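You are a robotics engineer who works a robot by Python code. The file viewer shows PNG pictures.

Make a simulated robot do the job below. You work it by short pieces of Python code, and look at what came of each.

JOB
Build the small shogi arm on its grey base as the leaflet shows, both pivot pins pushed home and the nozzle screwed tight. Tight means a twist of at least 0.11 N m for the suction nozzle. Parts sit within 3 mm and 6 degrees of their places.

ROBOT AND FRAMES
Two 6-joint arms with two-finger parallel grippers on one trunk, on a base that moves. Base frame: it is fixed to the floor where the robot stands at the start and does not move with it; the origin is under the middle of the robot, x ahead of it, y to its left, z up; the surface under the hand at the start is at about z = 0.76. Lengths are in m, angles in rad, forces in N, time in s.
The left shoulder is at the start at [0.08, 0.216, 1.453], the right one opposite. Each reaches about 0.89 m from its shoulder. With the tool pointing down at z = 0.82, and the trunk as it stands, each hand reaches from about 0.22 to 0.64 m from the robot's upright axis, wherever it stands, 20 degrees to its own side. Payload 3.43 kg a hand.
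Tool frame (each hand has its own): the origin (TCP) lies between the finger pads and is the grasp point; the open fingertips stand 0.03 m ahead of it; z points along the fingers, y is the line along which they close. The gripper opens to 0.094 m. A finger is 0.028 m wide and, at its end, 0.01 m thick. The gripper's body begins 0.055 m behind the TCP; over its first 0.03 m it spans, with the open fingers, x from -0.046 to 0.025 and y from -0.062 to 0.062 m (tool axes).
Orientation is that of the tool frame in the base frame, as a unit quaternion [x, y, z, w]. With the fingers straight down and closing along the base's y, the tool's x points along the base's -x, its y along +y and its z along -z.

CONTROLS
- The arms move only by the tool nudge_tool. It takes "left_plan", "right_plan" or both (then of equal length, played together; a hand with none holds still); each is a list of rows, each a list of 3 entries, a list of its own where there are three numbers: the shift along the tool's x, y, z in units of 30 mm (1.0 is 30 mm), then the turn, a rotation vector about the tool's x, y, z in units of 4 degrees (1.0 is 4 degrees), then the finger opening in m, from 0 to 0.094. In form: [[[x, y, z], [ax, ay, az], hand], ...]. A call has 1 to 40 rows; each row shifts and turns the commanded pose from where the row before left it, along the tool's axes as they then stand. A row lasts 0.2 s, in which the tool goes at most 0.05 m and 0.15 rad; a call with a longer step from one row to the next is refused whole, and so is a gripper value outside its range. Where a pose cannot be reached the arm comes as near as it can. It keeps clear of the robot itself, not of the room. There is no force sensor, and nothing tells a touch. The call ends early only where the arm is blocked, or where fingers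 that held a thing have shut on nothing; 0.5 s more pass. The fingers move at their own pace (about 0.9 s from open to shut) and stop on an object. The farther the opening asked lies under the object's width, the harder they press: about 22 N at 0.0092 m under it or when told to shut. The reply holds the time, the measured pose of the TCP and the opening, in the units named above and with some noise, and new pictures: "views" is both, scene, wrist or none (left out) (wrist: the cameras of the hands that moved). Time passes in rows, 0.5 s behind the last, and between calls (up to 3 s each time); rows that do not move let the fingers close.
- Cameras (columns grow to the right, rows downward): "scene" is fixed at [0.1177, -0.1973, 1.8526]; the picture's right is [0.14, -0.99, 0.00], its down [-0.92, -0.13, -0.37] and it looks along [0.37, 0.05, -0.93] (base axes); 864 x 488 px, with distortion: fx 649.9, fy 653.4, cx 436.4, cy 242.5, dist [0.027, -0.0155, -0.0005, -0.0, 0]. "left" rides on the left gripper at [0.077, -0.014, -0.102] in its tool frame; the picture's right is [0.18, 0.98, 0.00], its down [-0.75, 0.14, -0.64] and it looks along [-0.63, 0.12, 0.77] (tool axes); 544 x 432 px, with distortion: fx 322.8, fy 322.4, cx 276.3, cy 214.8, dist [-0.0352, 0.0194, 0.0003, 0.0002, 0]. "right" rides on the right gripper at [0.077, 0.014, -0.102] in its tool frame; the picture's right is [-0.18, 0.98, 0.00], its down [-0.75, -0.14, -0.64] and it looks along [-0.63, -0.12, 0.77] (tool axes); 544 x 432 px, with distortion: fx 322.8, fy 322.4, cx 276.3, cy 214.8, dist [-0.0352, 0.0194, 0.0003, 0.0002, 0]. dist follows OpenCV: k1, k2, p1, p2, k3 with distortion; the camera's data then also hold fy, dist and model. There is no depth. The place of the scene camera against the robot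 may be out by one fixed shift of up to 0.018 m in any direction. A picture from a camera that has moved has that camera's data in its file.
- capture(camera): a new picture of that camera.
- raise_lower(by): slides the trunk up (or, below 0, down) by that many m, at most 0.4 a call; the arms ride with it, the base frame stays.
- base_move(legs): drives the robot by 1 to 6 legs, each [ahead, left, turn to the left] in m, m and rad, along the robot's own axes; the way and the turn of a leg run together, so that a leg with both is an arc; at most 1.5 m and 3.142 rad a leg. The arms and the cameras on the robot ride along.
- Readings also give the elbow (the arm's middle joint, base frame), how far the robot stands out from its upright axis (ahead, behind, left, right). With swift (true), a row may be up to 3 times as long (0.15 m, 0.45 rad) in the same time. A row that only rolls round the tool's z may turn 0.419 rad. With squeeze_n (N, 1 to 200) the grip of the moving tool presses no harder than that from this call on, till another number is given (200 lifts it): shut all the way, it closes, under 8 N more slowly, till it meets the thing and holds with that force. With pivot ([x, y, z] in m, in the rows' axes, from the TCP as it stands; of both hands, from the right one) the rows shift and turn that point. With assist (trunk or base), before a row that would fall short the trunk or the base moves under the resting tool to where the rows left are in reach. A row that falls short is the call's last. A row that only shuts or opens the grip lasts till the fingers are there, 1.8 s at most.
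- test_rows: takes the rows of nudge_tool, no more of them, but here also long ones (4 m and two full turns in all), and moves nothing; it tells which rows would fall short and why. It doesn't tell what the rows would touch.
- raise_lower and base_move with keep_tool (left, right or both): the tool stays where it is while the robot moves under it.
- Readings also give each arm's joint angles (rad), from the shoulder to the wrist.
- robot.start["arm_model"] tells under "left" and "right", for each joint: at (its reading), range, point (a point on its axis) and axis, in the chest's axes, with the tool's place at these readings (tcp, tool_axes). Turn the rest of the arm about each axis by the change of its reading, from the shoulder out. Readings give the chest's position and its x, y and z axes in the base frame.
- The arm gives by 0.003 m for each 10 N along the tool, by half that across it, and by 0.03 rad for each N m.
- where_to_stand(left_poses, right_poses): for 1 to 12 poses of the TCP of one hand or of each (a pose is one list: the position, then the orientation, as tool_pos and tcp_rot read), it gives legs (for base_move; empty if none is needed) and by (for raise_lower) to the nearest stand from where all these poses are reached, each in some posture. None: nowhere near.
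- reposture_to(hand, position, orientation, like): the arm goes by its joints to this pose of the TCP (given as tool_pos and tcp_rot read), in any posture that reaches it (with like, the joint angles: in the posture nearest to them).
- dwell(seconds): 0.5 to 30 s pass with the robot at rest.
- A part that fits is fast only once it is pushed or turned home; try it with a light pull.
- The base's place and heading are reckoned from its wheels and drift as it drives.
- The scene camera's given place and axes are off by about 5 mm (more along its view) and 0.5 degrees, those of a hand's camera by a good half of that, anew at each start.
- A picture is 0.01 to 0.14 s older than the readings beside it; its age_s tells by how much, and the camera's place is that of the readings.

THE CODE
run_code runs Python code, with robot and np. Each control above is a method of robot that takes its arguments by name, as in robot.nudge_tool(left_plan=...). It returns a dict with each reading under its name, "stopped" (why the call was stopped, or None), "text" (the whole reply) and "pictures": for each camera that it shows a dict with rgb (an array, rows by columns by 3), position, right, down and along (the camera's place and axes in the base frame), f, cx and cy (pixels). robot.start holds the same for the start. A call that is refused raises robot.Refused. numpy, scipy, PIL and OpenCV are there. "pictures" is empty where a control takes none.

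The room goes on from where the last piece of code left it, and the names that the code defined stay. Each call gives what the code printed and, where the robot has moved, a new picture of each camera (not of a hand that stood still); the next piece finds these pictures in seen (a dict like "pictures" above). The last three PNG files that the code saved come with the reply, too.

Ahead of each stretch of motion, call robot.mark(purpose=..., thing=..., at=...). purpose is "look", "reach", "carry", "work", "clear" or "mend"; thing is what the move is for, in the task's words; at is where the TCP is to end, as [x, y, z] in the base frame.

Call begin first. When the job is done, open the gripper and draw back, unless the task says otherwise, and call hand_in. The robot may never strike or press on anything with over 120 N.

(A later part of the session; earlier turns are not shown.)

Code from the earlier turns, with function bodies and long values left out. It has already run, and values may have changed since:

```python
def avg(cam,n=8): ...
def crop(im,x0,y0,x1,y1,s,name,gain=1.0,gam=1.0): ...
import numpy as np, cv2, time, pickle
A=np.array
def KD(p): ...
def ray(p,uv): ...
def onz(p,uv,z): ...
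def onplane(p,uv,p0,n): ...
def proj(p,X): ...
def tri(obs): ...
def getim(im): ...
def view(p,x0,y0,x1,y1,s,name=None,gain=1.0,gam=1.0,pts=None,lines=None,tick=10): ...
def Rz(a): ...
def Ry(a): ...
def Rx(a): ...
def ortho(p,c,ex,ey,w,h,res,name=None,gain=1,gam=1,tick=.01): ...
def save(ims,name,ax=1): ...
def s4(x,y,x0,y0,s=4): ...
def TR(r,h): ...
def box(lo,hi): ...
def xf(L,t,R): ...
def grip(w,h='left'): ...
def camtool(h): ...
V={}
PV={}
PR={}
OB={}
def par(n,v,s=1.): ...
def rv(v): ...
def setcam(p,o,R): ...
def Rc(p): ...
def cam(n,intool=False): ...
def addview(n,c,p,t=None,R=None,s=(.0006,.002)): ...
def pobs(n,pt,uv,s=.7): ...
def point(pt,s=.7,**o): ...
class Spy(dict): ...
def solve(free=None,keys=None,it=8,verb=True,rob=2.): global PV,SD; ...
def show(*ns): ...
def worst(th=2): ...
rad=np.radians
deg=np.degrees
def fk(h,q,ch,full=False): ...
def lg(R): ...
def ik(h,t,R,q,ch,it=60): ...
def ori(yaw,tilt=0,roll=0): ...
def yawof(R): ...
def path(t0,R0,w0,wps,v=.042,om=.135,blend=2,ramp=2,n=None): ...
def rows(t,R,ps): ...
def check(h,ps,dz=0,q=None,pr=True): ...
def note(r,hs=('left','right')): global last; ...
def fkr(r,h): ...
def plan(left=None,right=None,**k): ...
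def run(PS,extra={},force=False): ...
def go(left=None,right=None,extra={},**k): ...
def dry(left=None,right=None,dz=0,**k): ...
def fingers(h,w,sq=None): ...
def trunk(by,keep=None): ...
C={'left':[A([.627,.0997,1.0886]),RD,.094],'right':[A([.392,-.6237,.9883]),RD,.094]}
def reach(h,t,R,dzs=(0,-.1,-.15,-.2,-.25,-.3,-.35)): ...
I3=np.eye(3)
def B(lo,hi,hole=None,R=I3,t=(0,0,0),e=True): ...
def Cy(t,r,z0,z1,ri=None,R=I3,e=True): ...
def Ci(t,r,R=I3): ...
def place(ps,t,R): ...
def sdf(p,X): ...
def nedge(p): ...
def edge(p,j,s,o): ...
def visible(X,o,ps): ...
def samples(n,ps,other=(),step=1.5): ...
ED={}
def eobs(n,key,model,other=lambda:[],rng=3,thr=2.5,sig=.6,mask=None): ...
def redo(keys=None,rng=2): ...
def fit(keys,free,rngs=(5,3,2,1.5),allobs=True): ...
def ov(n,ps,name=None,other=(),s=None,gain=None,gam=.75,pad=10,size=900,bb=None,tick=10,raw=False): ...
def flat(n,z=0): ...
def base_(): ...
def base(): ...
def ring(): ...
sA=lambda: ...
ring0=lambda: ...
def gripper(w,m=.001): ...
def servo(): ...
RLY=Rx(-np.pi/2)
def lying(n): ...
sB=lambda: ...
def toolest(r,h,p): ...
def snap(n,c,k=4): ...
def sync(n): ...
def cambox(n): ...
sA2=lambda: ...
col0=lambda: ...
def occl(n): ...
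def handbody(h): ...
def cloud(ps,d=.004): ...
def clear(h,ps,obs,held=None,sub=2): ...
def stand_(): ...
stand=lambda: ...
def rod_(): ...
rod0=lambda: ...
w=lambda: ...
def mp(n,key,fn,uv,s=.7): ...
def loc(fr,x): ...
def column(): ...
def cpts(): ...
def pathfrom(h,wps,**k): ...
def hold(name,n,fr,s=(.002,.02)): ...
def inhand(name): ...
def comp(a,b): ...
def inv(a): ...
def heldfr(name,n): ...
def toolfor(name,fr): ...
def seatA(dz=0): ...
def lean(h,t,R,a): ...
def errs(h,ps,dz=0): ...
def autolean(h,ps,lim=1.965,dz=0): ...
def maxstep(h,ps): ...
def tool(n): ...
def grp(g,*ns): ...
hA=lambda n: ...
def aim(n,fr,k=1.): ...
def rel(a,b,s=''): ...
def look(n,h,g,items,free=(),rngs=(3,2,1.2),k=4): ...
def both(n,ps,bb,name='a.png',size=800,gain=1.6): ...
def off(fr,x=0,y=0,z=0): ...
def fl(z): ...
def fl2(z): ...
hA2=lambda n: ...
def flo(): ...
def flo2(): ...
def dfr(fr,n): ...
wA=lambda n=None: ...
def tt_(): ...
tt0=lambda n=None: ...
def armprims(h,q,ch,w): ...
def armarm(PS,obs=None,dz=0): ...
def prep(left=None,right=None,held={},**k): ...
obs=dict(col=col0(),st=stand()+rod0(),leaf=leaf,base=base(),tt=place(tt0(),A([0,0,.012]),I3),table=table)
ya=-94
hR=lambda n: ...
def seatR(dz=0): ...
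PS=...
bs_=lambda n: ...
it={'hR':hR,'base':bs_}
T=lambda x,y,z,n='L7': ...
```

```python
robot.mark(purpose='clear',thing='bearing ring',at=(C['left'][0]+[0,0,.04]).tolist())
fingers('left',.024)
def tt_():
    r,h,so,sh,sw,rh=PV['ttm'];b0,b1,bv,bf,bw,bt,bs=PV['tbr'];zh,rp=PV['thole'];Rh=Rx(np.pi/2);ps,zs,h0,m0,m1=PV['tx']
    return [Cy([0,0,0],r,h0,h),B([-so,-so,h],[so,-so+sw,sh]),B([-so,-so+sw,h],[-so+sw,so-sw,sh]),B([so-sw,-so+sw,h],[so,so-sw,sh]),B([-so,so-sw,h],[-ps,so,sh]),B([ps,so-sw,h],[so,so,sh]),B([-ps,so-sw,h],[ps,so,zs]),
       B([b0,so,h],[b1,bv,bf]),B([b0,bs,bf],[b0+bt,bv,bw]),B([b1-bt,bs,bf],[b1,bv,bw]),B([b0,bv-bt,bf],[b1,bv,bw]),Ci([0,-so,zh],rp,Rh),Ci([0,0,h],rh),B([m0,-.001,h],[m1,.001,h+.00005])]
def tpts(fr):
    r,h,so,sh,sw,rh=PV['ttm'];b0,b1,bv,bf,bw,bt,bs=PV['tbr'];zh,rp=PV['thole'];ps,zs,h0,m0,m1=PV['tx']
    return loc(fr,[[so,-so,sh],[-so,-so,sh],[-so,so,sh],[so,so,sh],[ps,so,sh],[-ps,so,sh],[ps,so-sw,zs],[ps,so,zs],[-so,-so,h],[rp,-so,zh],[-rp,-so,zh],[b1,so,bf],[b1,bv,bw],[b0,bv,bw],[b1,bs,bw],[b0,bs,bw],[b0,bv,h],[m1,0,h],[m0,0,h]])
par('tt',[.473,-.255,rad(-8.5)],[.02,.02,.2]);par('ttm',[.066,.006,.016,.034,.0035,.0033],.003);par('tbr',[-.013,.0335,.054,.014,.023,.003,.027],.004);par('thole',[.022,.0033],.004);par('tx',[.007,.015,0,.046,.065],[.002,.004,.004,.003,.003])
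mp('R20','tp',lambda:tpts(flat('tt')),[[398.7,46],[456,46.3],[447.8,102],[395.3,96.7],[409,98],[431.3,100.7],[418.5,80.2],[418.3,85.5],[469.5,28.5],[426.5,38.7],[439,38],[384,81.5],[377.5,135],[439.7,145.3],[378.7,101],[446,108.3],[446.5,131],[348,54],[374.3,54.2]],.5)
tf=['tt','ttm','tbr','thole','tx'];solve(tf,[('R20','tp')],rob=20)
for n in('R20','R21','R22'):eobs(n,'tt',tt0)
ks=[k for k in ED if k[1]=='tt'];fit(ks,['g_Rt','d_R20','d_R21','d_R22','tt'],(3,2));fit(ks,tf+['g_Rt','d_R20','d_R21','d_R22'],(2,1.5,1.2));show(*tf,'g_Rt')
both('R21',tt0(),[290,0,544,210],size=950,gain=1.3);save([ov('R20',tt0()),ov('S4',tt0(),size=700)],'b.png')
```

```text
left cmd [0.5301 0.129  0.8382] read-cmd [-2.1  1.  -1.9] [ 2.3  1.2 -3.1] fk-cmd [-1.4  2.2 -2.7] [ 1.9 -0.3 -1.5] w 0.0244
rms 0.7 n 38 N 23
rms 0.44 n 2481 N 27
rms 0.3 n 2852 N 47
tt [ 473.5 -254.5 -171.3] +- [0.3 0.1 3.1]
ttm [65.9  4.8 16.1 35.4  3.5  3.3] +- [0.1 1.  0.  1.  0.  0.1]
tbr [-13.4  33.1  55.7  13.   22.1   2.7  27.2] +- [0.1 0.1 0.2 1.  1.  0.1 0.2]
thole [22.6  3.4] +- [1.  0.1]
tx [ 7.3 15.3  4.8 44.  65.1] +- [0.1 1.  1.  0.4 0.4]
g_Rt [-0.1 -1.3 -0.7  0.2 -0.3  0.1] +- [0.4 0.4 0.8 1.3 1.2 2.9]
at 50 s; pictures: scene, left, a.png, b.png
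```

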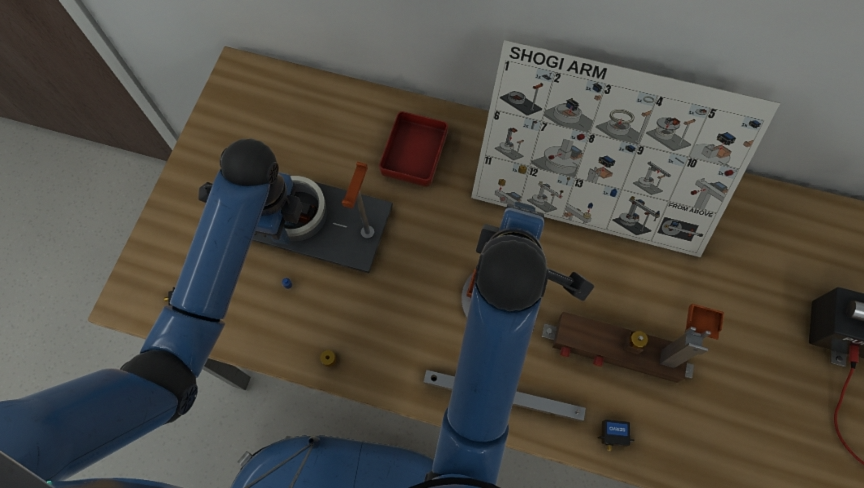

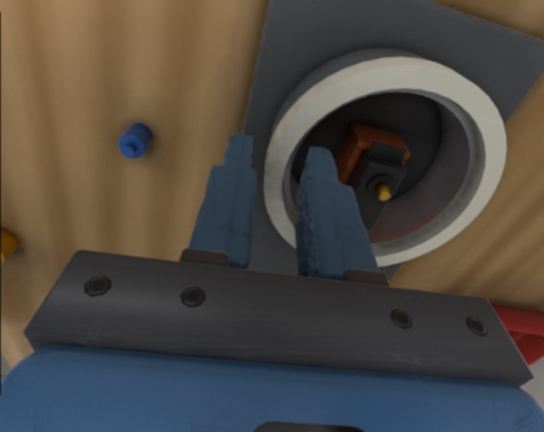

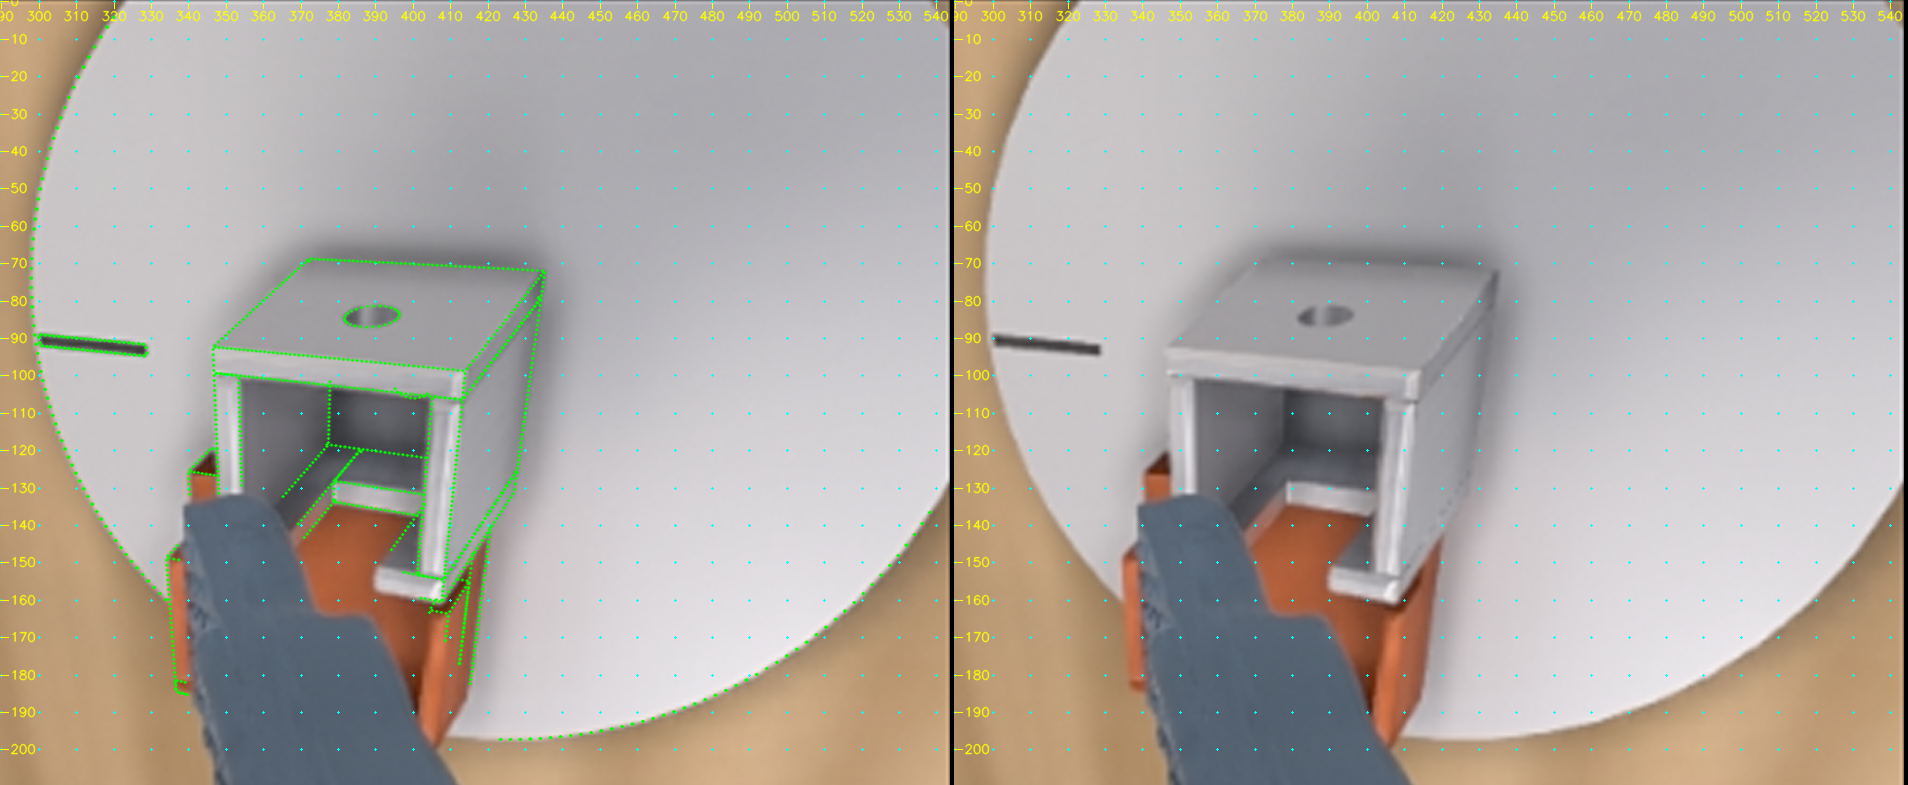

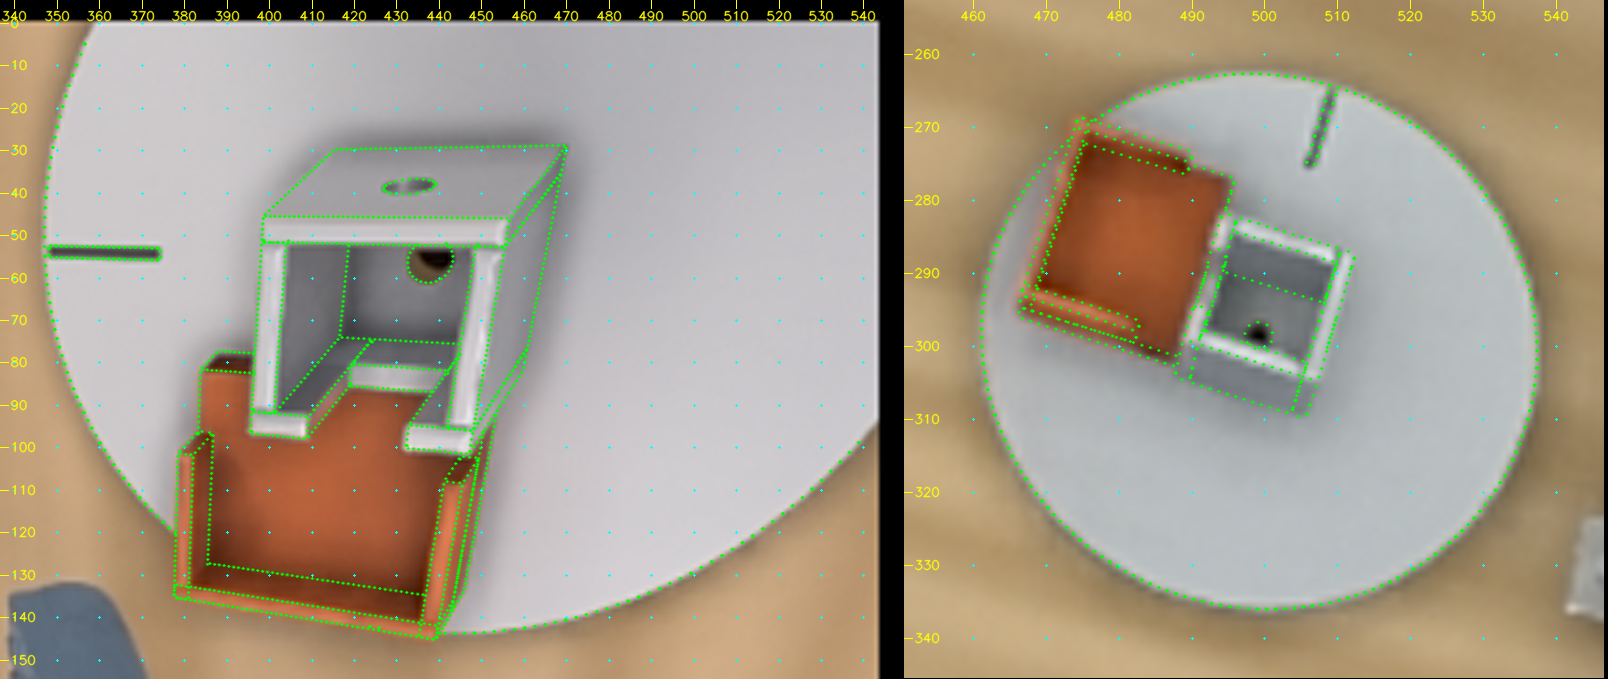

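```python
PV['tx'][2]=0;PR['tx'][1][2]=1e-5;PV['ttm'][1]=.006;PV['ttm'][3]+=.001
fit(ks,tf+['g_Rt','d_R20','d_R21','d_R22'],(1.5,1.2));show('tt','ttm','g_Rt')
def lyfr(n): t,R=flat(n,PV['sv'][1]/2);return t-R@RLY@[0,0,PV['sv'][2]/2],R@RLY
def svgrasp(fr,dz=0):
    sdir=fr[1][:,2];p=fr[0]+sdir*.0095;return A([p[0],p[1],fr[0][2]+.0335+dz]),ori(deg(np.arctan2(-sdir[1],-sdir[0])))
wR=lambda n=None:place(ring(),*seatR())
obs['base']=base()+wA()+wR();obs['tt']=tt0();obs['sB']=sB()
gB=svgrasp(lyfr('sB'),.055);gT=(loc(flat('tt'),[0,-.003,.046]),ori(deg(PV['tt'][2])+90));print(gB[0],yawof(gB[1]),gT[0])
robot.mark(purpose='reach',thing='turntable, by its socket',at=gT[0].tolist())
PS=prep([(C['left'][0]+[0,0,.028],None,None,.012),(*gB,.058,.03)],[(gT[0]+[0,0,.05],gT[1],None,.03),(*gT,.048,.015)])
run(PS)
look('R23','right','Rt2',{'tt':tt0},['g_Rt2'],(5,3,1.5));rel(gT,tool('R23'))
look('L9','left','LsB',{'sB':lambda n:sB()},['g_LsB'],(5,3,1.5));snap('S6','scene',6)
save([ov('R23',tt0()),ov('L9',sB(),size=600)],'a.png')
```

```text
rms 0.33 n 2268 N 47
tt [ 473.8 -254.6 -171.3] +- [0.3 0.1 3.1]
ttm [66.   3.7 16.1 34.3  3.6  3.3] +- [0.1 0.9 0.  0.9 0.  0.1]
g_Rt [ 0.1 -1.4 -1.4 -0.2 -0.3  0.1] +- [0.4 0.4 0.7 1.4 1.3 2.9]
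[0.3907 0.2804 0.8576] -71.98045520564975 [ 0.4733 -0.2575  0.8052]
lean [0, 0, 1, 2, 3, 3, 3, 4, 4, 4, 4, 0]
lean [0, 0, 0, 1, 1, 1, 1, 1, 1, 0, 0, 0]
left 12 rows err 0.0034 margin [1.66 1.06 0.45 2.86 0.   1.54] end [ 0.2  -0.06  2.08 -0.   -2.01 -1.46] elbow [0.09 0.22 0.96] minz 0.96 maxdq 0.08
  step 0.028 0.071
left clear {'fing-base': (5.0, 1)}
right 12 rows err 0.0000 margin [1.76 1.22 0.17 2.86 0.06 1.49] end [ 0.11  0.11  1.71  0.   -1.82 -1.51] elbow [ 0.16 -0.22  0.97] minz 0.96 maxdq 0.10
  step 0.028 0.099
right clear {'fing-tt': (5.8, 11), 'fing-table': (14.2, 11)}
arm-arm 0.278 @0 links-obs 0.080 @0
left 12 rows err 0.0034 margin [1.66 1.06 0.45 2.86 0.   1.54] end [ 0.2  -0.06  2.08 -0.   -2.01 -1.46] elbow [0.09 0.22 0.96] minz 0.96 maxdq 0.08
Traceback (most recent call last):
  File "code52", line 12, in <module>
    run(PS)
    ~~~^^^^
Exception: out of reach
at 50 s; pictures: none, as the robot has not moved
```

```python
gB=svgrasp(lyfr('sB'),.035)
PS=prep([(C['left'][0]+[0,0,.028],None,None,.012),(*gB,.058,.03)],[(gT[0]+[0,0,.05],gT[1],None,.03),(*gT,.048,.015)])
run(PS)
look('R23','right','Rt2',{'tt':tt0},['g_Rt2'],(5,3,1.5));rel(gT,tool('R23'))
look('L9','left','LsB',{'sB':lambda n:sB()},['g_LsB'],(5,3,1.5));snap('S6','scene',6)
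save([ov('R23',tt0()),ov('L9',sB(),size=600)],'a.png')
```

```text
lean [0, 0, 1, 1, 1, 1, 1, 1, 1, 1, 1, 0]
lean [0, 0, 0, 1, 1, 1, 1, 1, 1, 0, 0, 0]
left 12 rows err 0.0000 margin [1.66 1.07 0.53 2.86 0.04 1.54] end [ 0.2  -0.08  2.03 -0.   -1.95 -1.46] elbow [0.09 0.22 0.96] minz 0.96 maxdq 0.07
  step 0.028 0.052
left clear {'fing-base': (5.1, 1), 'fing-sB': (28.6, 11)}
right 12 rows err 0.0000 margin [1.76 1.22 0.17 2.86 0.06 1.49] end [ 0.11  0.11  1.71  0.   -1.82 -1.51] elbow [ 0.16 -0.22  0.97] minz 0.96 maxdq 0.10
  step 0.028 0.099
right clear {'fing-tt': (5.8, 11), 'fing-table': (14.2, 11)}
arm-arm 0.278 @0 links-obs 0.080 @0
left cmd [0.3907 0.2804 0.8376] read-cmd [-1.2  1.6 -1.7] [ 4.4 -0.7 -7.9] fk-cmd [ 1.   2.  -1.4] [ 3.4 -3.2 -5.5] w 0.0565
right cmd [ 0.4733 -0.2575  0.8052] read-cmd [0.9 1.6 0.6] [ 1.3 -1.5  2.8] fk-cmd [ 1.4  2.6 -0.4] [-0.4 -2.   3.5] w 0.0473
rms 0.4 n 1025 N 12
d_R23 [ 0.2 -0.2 -0.1  0.2 -0.3  0.2] +- [0.5 0.5 0.5 1.3 1.4 1.3]
g_Rt2 [ 0.7 -0.9 -0.6  0.9 -1.3  0.7] +- [0.5 0.5 0.5 1.4 1.5 1.4]
 mm [-0.87 -1.1   1.09] deg [ 0.2 -0.1 -0.2]
rms 0.52 n 283 N 12
d_L9 [-0.1  0.3  0.6 -1.5 -0.3  0.5] +- [0.5 0.5 0.5 1.5 1.5 1.4]
g_LsB [-0.5  1.1  2.3 -6.  -1.4  1.9] +- [0.6 0.6 0.6 2.7 2.8 2.1]
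at 53 s; pictures: scene, right, left, a.png
```

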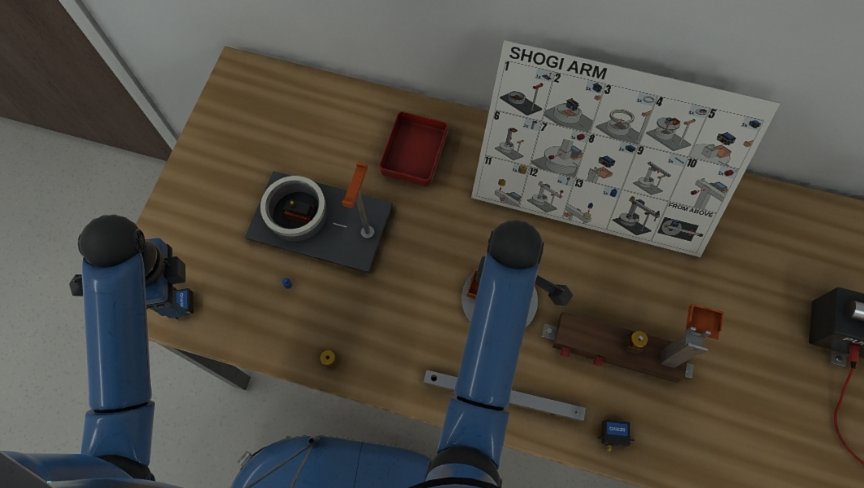

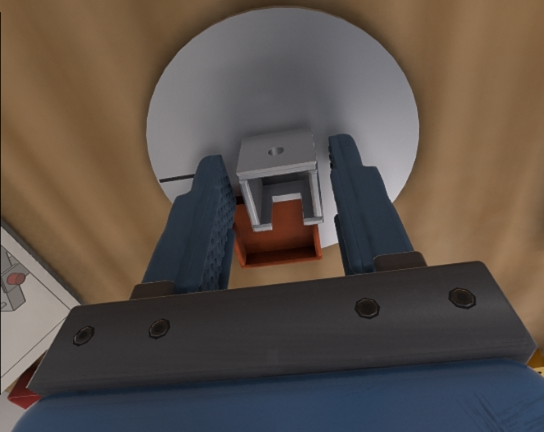

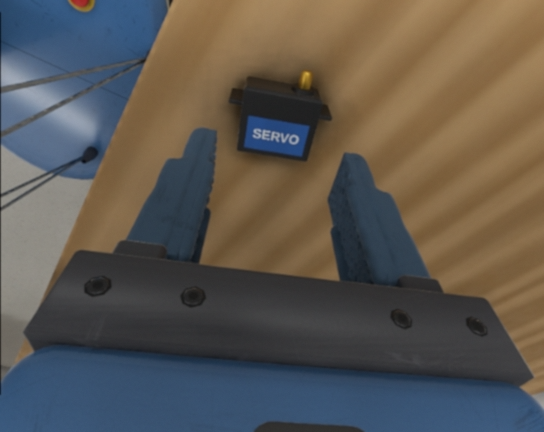

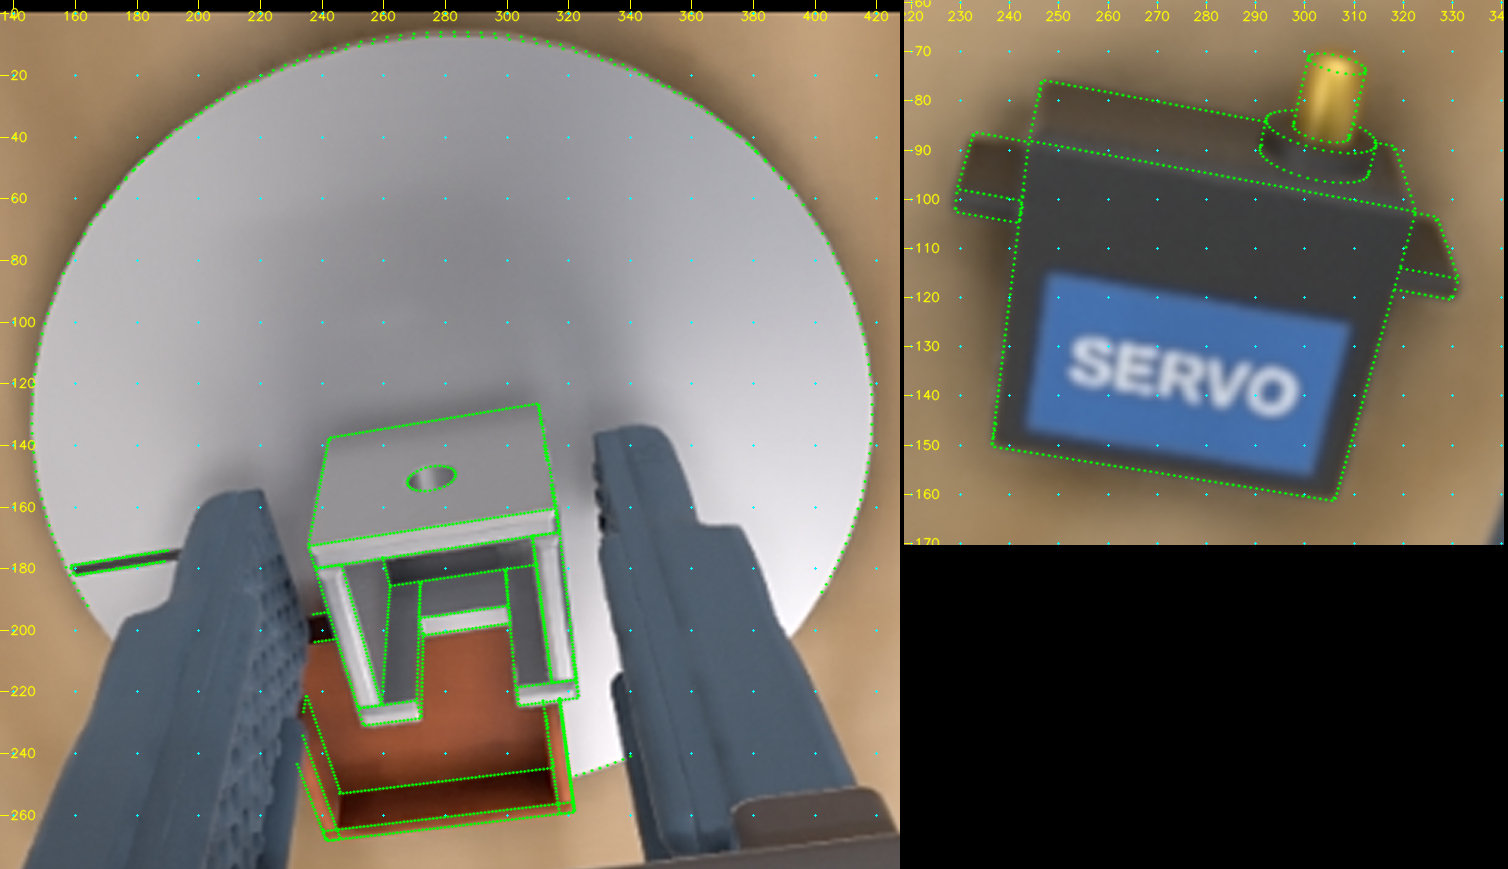

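```python
fingers('right',0)
par('wR',np.zeros(6),[.002,.002,.003,.03,.03,1e-5]);ya0=ya
def seatR(dz=0): return flat('base',PV['drum'][2]+dz)[0],Rz(rad(-4))
wR=lambda n=None:place(ring(),*dfr(seatR(),'wR'))
eobs('S6','wR',wR,base);eobs('S6','wA',wA,lambda:base()+wR());eobs('S6','base',base,lambda:wA()+wR());eobs('L8','wR',wR,base)
for n in('L7','L8'):eobs(n,'wA',wA,lambda n=n:base()+hR(n))
par('svl',[.0168,.002,.0215],.002)
def servo():
    L,W,H,Le,e0,e1,xs,rb,hb,rs,hs,We=PV['sv'];a,z0,z1=PV['svl']
    return [B([-L/2,-W/2,0],[L/2,W/2,H]),B([L/2,-We/2,e0],[Le/2,We/2,e1]),B([-Le/2,-We/2,e0],[-L/2,We/2,e1]),Cy([xs,0,H],rb,0,hb),Cy([xs,0,H],rs,hb,hs)]
def servoL(): a,z0,z1=PV['svl'];W=PV['sv'][1];return servo()+[B([-a,-W/2-.00005,z0],[a,-W/2,z1])]
def lying(n): return place(servoL(),*lyfr(n))
fit(list(ED),None,(1.5,1.2));show('wR','wA','ttm','sv','svl','sB','g_Rt','g_Rt2','g_LsB','zt')
snap('R24','right');grp('Rt2','R24');hold('hT','R24',flat('tt'),[.002,.002,.001,.01,.01,.02]);hT=lambda n:place(tt_(),*heldfr('hT',n))
eobs('R24','hT',lambda:hT('R24'));fit([('R24','hT')],['hT'],(4,2,1.2));show('hT')
def seatT(dz=0):
    s=loc(dfr(seatA(),'wA'),[PV['sv'][6],0,.042]);return A([s[0],s[1],PV['zt'][0]+PV['drum'][2]+PV['rg'][2]+dz]),Rz(PV['base'][2])
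rel(flat('base'),seatT());print('shaft top over seat',loc(dfr(seatA(),'wA'),[PV['sv'][6],0,PV['sv'][2]+PV['sv'][10]])[2]-seatT()[0][2])
obs.pop('tt');c0=C['right'][0];tp,Rp=toolfor('hT',seatT(.03))
W=[(c0+[0,0,.04],None,None,.02),([.42,-.06,.875],ori(25),None),([.44,.07,.89],ori(0),None),(tp+[-.04,.01,.005],Rp,None,.03),(tp,Rp,None,.02)]
PS=prep(right=W,held={'right':place(tt_(),*inhand('hT'))})
```

```text
right cmd [ 0.4733 -0.2575  0.8052] read-cmd [0.1 2.3 1.3] [1.5 1.3 2.8] fk-cmd [1.5 2.6 0.4] [-0.2 -0.2  3.5] w 0.0324
rms 0.31 n 30813 N 495
wR [-0.4  0.1  0.4  2.6  7.  -0. ] +- [0.1 0.1 0.1 1.5 1.8 0. ]
wA [ 0.2 -0.1  1.1 -0.2 11.5  2.3] +- [0.1 0.1 0.1 4.  3.  3. ]
ttm [66.1  1.3 16.2 32.   3.7  3.3] +- [0.1 0.5 0.  0.5 0.  0.1]
sv [39.9 19.8 34.4 53.4 25.5 27.5 10.   5.9  2.9  3.  10.  17.5] +- [0.1 0.  0.1 0.1 0.1 0.1 0.  0.  0.1 0.  0.1 0.1]
svl [16.3  2.8 21.3] +- [0.  0.1 0.1]
sB [388.2 288.3 310.2] +- [0.6 0.6 3. ]
g_Rt [ 0.4 -1.  -2.5 -0.4 -0.8 -0.7] +- [0.6 0.6 0.6 1.6 1.6 2.3]
g_Rt2 [ 1.2 -0.6 -1.7  0.7 -0.7  0.8] +- [0.7 0.7 0.7 1.9 1.8 2.3]
g_LsB [-0.3  0.8  1.8 -3.8 -1.4  0.6] +- [0.7 0.7 0.7 2.7 2.7 2.6]
zt [759.9] +- [0.6]
rms 0.41 n 927 N 6
hT [ 0.9  0.8  0.6 -2.4  2.4 10.9] +- [0.  0.  0.  0.6 0.9 0.8]
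 mm [-0.77  0.09 51.06] deg [0. 0. 0.]
shaft top over seat 0.0053205485789071805
lean [0, 0, 1, 2, 3, 3, 3, 4, 5, 6, 6, 6, 5, 4, 3, 2, 0, 0, 0, 0, 0]
right 21 rows err 0.0000 margin [1.2  1.19 0.56 2.86 0.05 1.49] end [-0.61  0.79  0.89 -0.   -1.67  0.75] elbow [ 0.31 -0.05  1.09] minz 0.96 maxdq 0.21
  step 0.039 0.133
right clear {'fing-table': (19.5, 0), 'held-table': (5.5, 0), 'held-base': (26.4, 20)}
arm-arm 0.050 @17 links-obs 0.083 @15
at 54 s; pictures: scene, right
```

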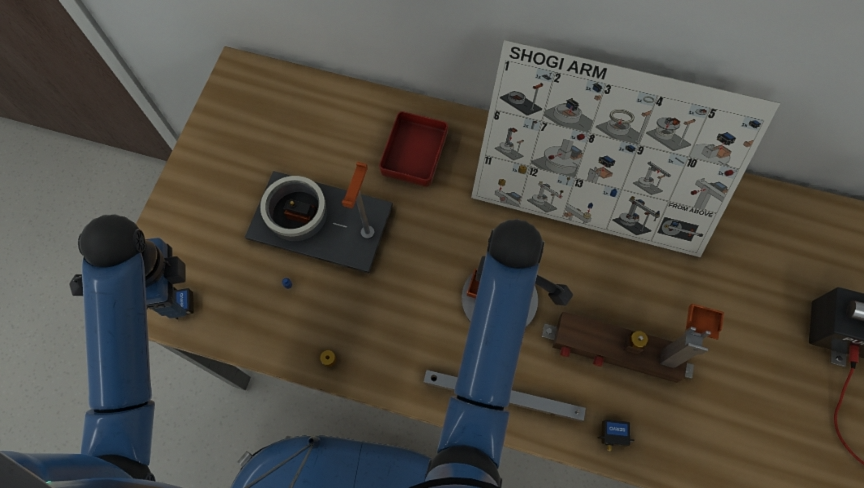

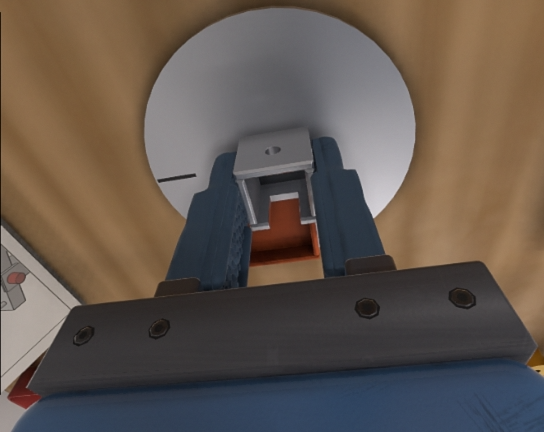

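```python
_tt=tt_
def tt_():
    o=_tt();o[0]['e']=[1];return o
d=.004
PV['ttm'][[1,3]]+=d;PV['tbr'][[3,4]]+=d;PV['thole'][0]+=d;PV['tx'][1]+=d;PV['g_Rt'][2]+=d;PV['g_Rt2'][2]+=d
ED.pop(('R24','hT'));OB.pop(('R24','hT'))
PR['wA'][1][3:5]=.002
par('shaft',[-.0005,0,.0562,.003],[.002,.002,.002,.0003])
shaft=lambda n=None:place([Cy([*PV['shaft'][:2],0],PV['shaft'][3],.049,PV['shaft'][2],e=[1,2,3])],*flat('base'))
for n in('L3','L7','L8','L6','S6','S5'):eobs(n,'shaft',shaft)
fit(list(ED),None,(2,1.2));show('ttm','shaft','wA','g_Rt','g_Rt2')
hold('hT','R24',flat('tt'),[.002,.002,.001,.01,.01,.02]);eobs('R24','hT',lambda:hT('R24'));fit([('R24','hT')],['hT'],(4,2,1.2));show('hT')
save([ov(n,shaft(),size=450) for n in('L3','L7','L8','S6')],'a.png')
```

```text
rms 0.31 n 31036 N 499
ttm [65.9  5.1 16.2 35.7  3.7  3.3] +- [0.1 0.9 0.  0.9 0.  0.1]
shaft [-0.6  0.  56.8  2.7] +- [0.1 0.1 0.2 0.1]
wA [ 0.5 -0.1  1.2  0.1  3.1  3. ] +- [0.1 0.1 0.1 1.8 1.7 3. ]
g_Rt [-0.3 -0.8 -0.5 -0.4 -0.8 -0.6] +- [0.6 0.6 0.7 1.6 1.6 2.3]
g_Rt2 [ 0.4 -0.4  0.3  0.6 -0.6  0.8] +- [0.7 0.7 0.8 1.9 1.8 2.3]
rms 0.36 n 850 N 6
hT [ 0.5  0.4  0.6 -4.8 -4.7  5.1] +- [0.  0.  0.  0.7 0.9 0.7]
at 54 s; pictures: a.png
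```

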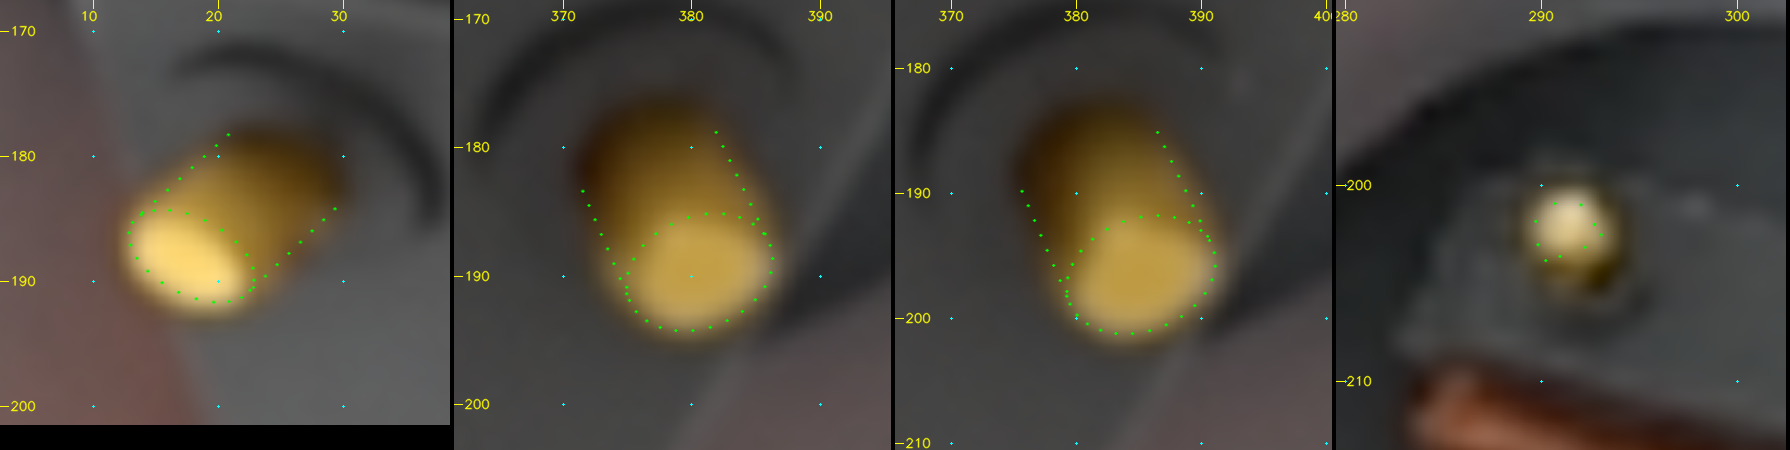

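```python
def seatT(dz=0): return comp(flat('base'),(A([*PV['shaft'][:2],PV['drum'][2]+PV['rg'][2]+dz]),I3))
tp,Rp=toolfor('hT',seatT(.028));tp=tp-[.0005,.0005,0]
W=[(c0+[0,0,.04],None,None,.02),([.42,-.06,.875],ori(25),None),([.445,.065,.89],ori(0),None),(tp+[-.04,.005,.005],Rp,None,.03),(tp,Rp,None,.02),(tp-[0,0,.017],Rp,None,.009)]
PS=prep(right=W,held={'right':place(tt_(),*inhand('hT'))})
robot.mark(purpose='carry',thing='turntable onto the servo shaft and ring',at=toolfor('hT',seatT())[0].tolist())
run(PS)
hid=lambda ps:[dict(p,e=False) for p in ps]
it={'hT':hT,'base':lambda n:base()+hid(wA()+wR())}
look('R25','right','Rb2',it,['g_Rb2','hT'],(5,3,1.5));rel(seatT(),heldfr('hT','R25'));snap('S7','scene',8);snap('L10','left')
save([ov('R25',hT('R25')+base()+wR(),size=1100),ov('S7',hT('R25')+base()+wR(),size=800)],'a.png')
```

```text
lean [0, 0, 1, 1, 2, 3, 3, 4, 5, 6, 6, 6, 5, 4, 3, 2, 0, 0, 0, 0, 0, 0, 0]
right 23 rows err 0.0000 margin [1.21 1.19 0.55 2.86 0.05 1.49] end [-0.6   0.78  0.85 -0.   -1.62  0.74] elbow [ 0.31 -0.06  1.09] minz 0.96 maxdq 0.21
  step 0.038 0.131
right clear {'fing-table': (19.4, 0), 'held-table': (2.5, 0), 'body-base': (26.0, 15), 'held-base': (10.6, 22), 'fing-base': (21.8, 22)}
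arm-arm 0.054 @18 links-obs 0.078 @22
right cmd [0.577  0.1267 0.8677] read-cmd [0.4 1.2 1.5] [ 1.5 -3.9  4.2] fk-cmd [1.9 2.4 1.4] [-1.4 -2.6  4.2] w 0.0324
rms 0.38 n 2193 N 18
d_R25 [-0.2 -0.1  0.1 -0.8 -0.3  0.5] +- [0.5 0.5 0.5 1.4 1.4 1.4]
g_Rb2 [-0.7 -0.2  0.3 -3.2 -1.1  2.2] +- [0.6 0.6 0.6 1.8 1.5 1.6]
hT [ 0.6  0.4  0.7 -5.  -4.6  4.9] +- [0.  0.  0.  0.5 0.7 0.5]
 mm [-1.1  -0.29 13.19] deg [ 0.32 -0.19  0.32]
at 59 s; pictures: scene, right, a.png
```

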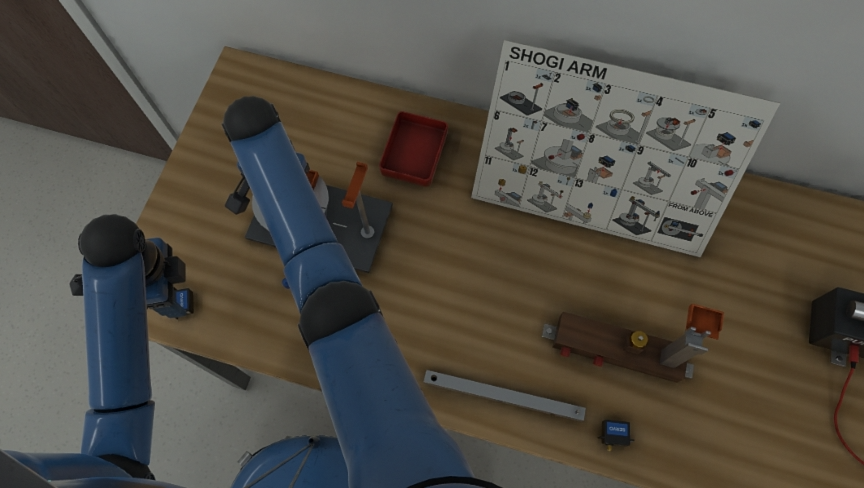

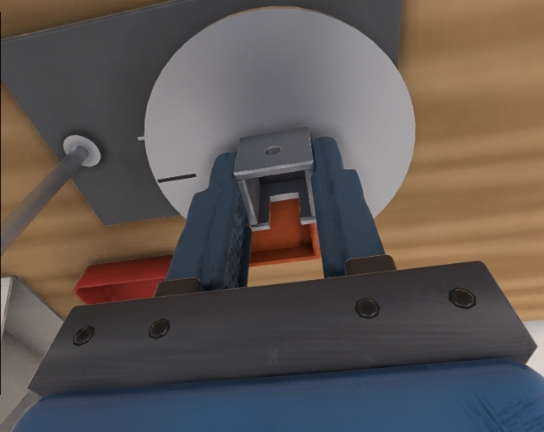

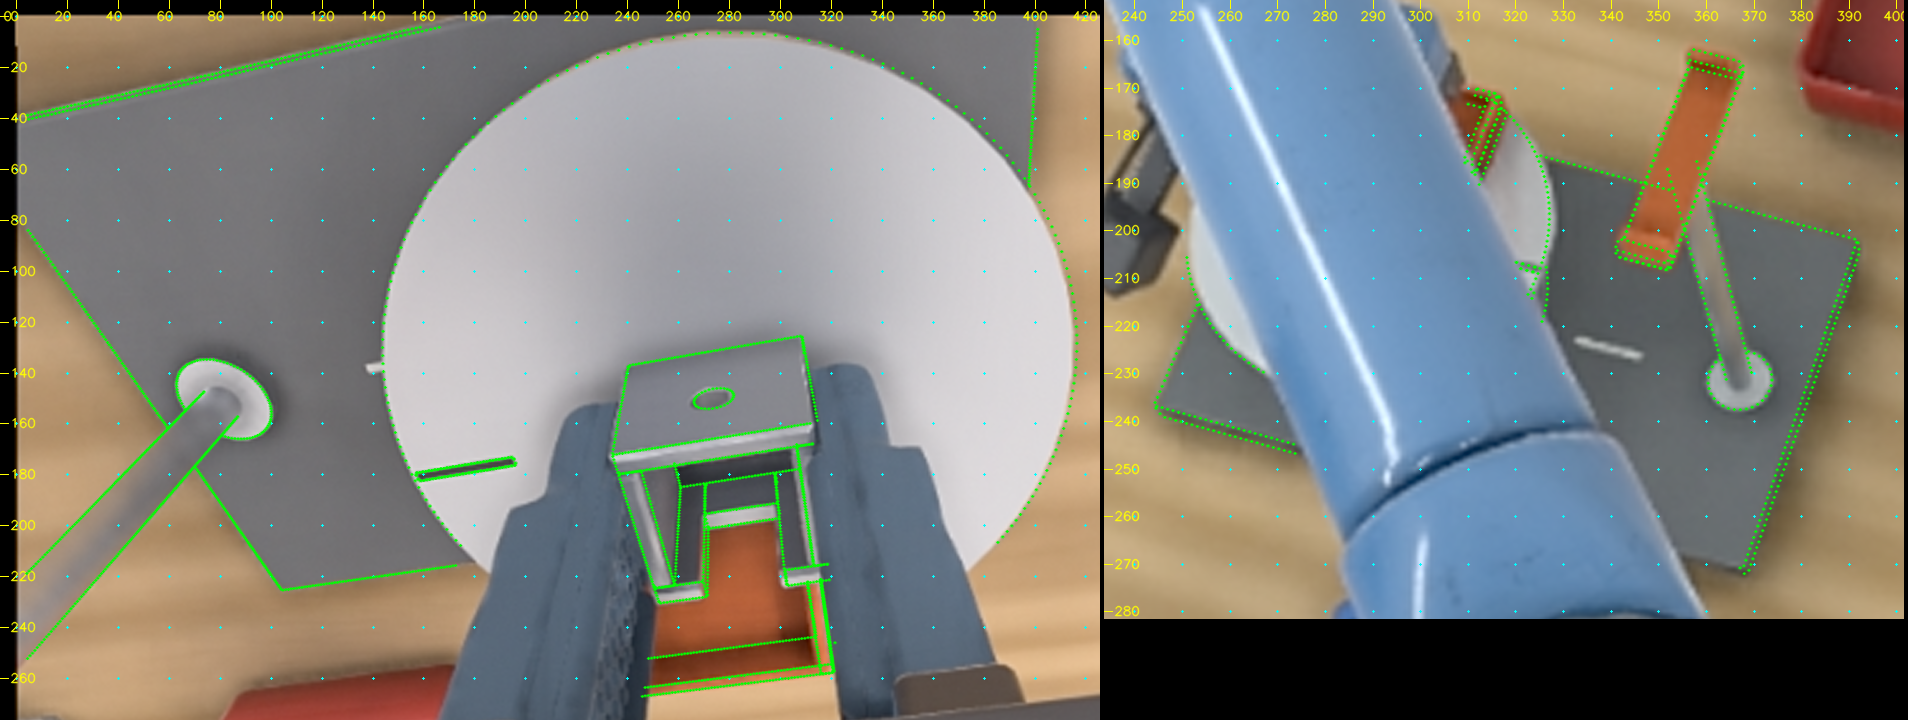

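```python
def sobs(n,items):
    for key,m in items.items(): eobs(n,key,m,lambda key=key:sum([o() for kk,o in items.items() if kk!=key],[]),rng=1.5)
sobs('S7',{'hT':lambda:hT('R25'),'base':lambda:base()+hid(wA()+wR())})
solve();rel(seatT(),heldfr('hT','R25'))
T=lambda x,y,z,n='R25':aim(n,toolfor('hT',off(seatT(),x,y,z)))
go(right=[(*T(0,0,10),None,.002),(*T(0,0,3.5),None,.002)],blend=1)
look('R26','right','Rb2',it,[],(4,2,1.2));rel(seatT(),heldfr('hT','R26'))
```

```text
rms 0.32 n 33468 N 529
 mm [-0.53  0.44 13.55] deg [ 0.15 -0.08  0.17]
right cmd [0.5766 0.1261 0.8576] read-cmd [1.2 2.9 2.2] [-3.8  0.  -0.9] fk-cmd [1.6 2.8 1.3] [-3.5 -2.7 -1.7] w 0.0324
rms 0.35 n 1290 N 6
d_R26 [ 0.  -0.4  0.5 -0.5 -1.6 -1.1] +- [0.2 0.2 0.1 1.1 0.7 1. ]
 mm [-0.33 -0.34  3.62] deg [ 0.03 -0.21 -0.36]
at 60 s; pictures: scene, right
```

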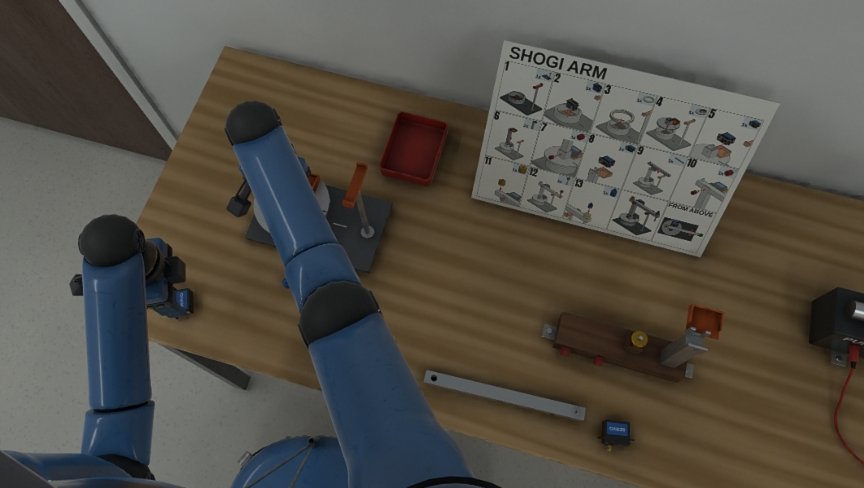

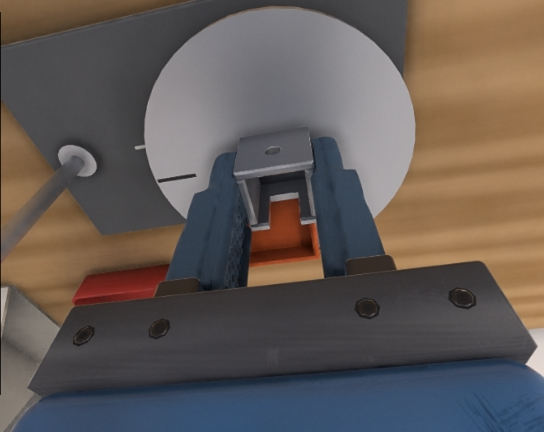

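```python
go(right=[(*T(.2,.2,2),None,.001),(*T(.2,.2,-2.5),None,.002)],blend=.5)
look('R27','right','Rb2',it,[],(4,2,1.2));rel(seatT(),heldfr('hT','R27'))
```

```text
right cmd [0.5767 0.1259 0.8516] read-cmd [0.2 2.4 7. ] [-3.7  2.  -0.8] fk-cmd [0.2 2.2 9.1] [-4.8 -1.7 -1.7] w 0.0327
rms 0.36 n 1290 N 6
d_R27 [ 0.6  0.1 -0.7 -0.9 -1.   0.5] +- [0.2 0.2 0.1 1.1 0.7 0.9]
 mm [ 0.08 -0.29  2.39] deg [-0.14 -0.3  -0.29]
at 61 s; pictures: scene
```

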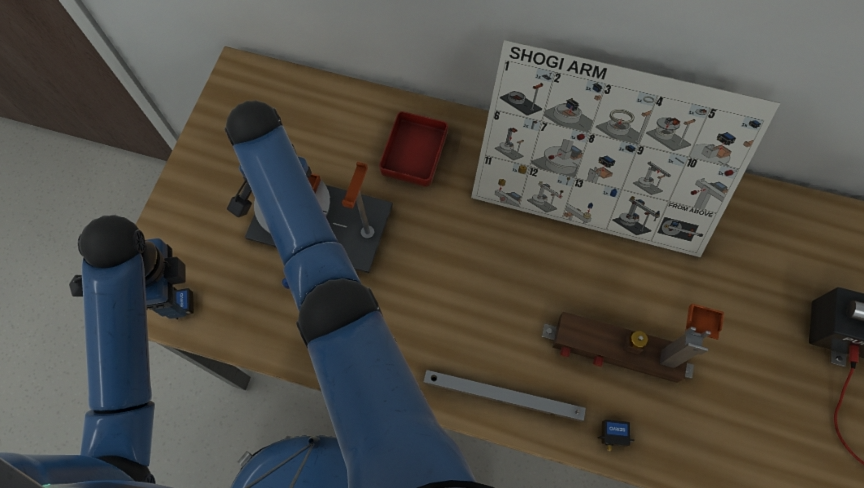

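```python
robot.mark(purpose='work',thing='seat the turntable on the shaft',at=toolfor('hT',seatT())[0].tolist())
go(right=[(*T(.2,.8,.3),None,.003),(*T(.2,2.0,.3),None,.001)],blend=.3)
look('R28','right','Rb2',it,[],(4,2,1.2));rel(seatT(),heldfr('hT','R28'))
go(right=[(*T(.2+1.5*np.cos(a),.5+1.5*np.sin(a),.3),None,.0012) for a in rad([135,180,225,270])],blend=.3)
look('R29','right','Rb2',it,[],(4,2,1.2));rel(seatT(),heldfr('hT','R29'))
```

```text
right cmd [0.5785 0.1257 0.8544] read-cmd [-1.6  2.6  4.2] [-3.7  2.  -0.8] fk-cmd [-1.4  3.2  6.9] [-2.5 -1.9 -1.5] w 0.0322
rms 0.36 n 1289 N 6
d_R28 [ 0.4 -0.1 -0.8 -1.7 -0.9  1.3] +- [0.1 0.2 0.1 1.  0.7 0.9]
 mm [ 0.03 -0.45  2.44] deg [-0.14 -0.3  -0.24]
right cmd [0.5755 0.1261 0.8544] read-cmd [1.4 2.2 4.2] [-3.7  2.  -0.8] fk-cmd [0.7 1.8 4.9] [-4.7 -1.2 -1.7] w 0.0322
rms 0.36 n 1280 N 6
d_R29 [ 0.7  0.3 -0.2 -1.5 -1.1  1.2] +- [0.1 0.2 0.1 1.  0.7 0.9]
 mm [ 0.01 -0.43  2.36] deg [-0.13 -0.33 -0.25]
at 63 s; pictures: scene
```

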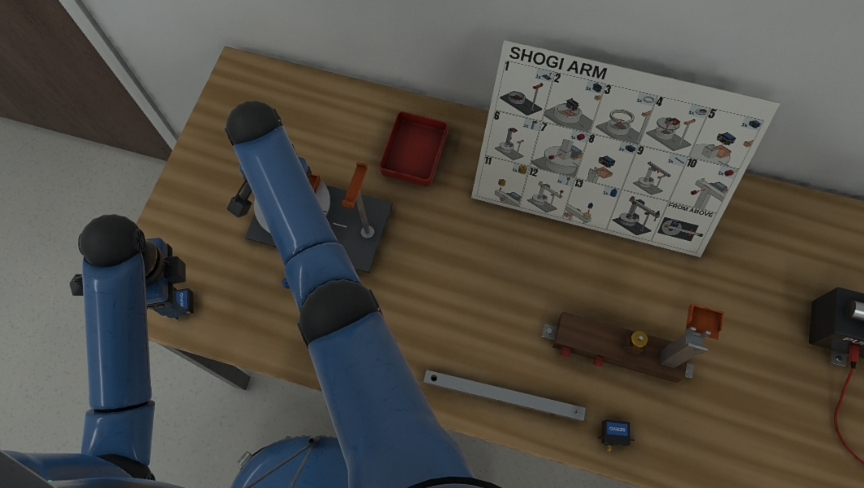

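```python
robot.mark(purpose='clear',thing='turntable',at=(C['right'][0]+[0,0,.1]).tolist())
go(right=[(*T(.1,0,2.),None,.003)],blend=.2);fingers('right',.046)
par('wT',[0,-.0004,.002,0,0,-.004],[.002,.002,.004,.03,.03,.03]);wT=lambda n=None:place(tt_(),*dfr(seatT(),'wT'))
it={'wT':wT,'base':lambda n:base()+hid(wA()+wR())}
look('R30','right','Rb2',it,['wT'],(4,2,1.2))
obs['base']=base()+wR()+wT()
PS=prep(right=[(C['right'][0]+[0,0,.04],None,None,.02),(C['right'][0]+[0,0,.115],None,None,.03)]);run(PS)
look('R31','right','Rb2',it,['wT'],(4,2,1.2));snap('S8','scene',6)
both('R31',wT()+shaft(),[230,60,330,160],size=700,gain=1.4)
```

```text
right cmd [0.5766 0.126  0.8561] read-cmd [0.3 2.3 2.5] [-3.7  2.  -0.8] fk-cmd [-0.3  0.7  2.5] [-5.8  0.4 -3.5] w 0.0322
right cmd [0.5766 0.126  0.8561] read-cmd [1.1 1.1 1.6] [ 2.2 -0.4 -2.8] fk-cmd [-0.   0.8  1.3] [ 2.3  1.3 -1.7] w 0.0465
rms 0.34 n 1407 N 12
d_R30 [ 1.1  0.6 -0.2 -0.6  0.3  0.9] +- [0.2 0.2 0.1 1.1 0.7 1. ]
wT [ 0.7  0.2  2.1 -2.7 -1.2 -7.3] +- [0.1 0.2 0.1 1.  1.3 1.1]
right 7 rows err 0.0000 margin [1.27 1.34 0.77 2.86 0.1  2.26] end [-0.6   0.82  1.09  0.   -1.91  0.74] elbow [ 0.32 -0.05  1.1 ] minz 1.09 maxdq 0.07
  step 0.027 0.000
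right clear {'fing-base': (5.2, 0)}
arm-arm 0.055 @0 links-obs 0.073 @0
right cmd [0.5766 0.126  0.9711] read-cmd [0.3 1.7 3.7] [ 4.2 -0.5 -2.8] fk-cmd [-0.9  0.9  2.1] [ 3.7  2.  -3.3] w 0.0465
rms 0.37 n 2343 N 12
d_R31 [ 0.8 -0.4  0.1  4.   1.9  2. ] +- [0.1 0.1 0.  0.5 0.4 0.4]
wT [ 0.7  0.2  2.2 -2.6  0.1 -6.1] +- [0.  0.  0.  0.6 0.7 0.5]
at 66 s; pictures: scene, right, a.png
```

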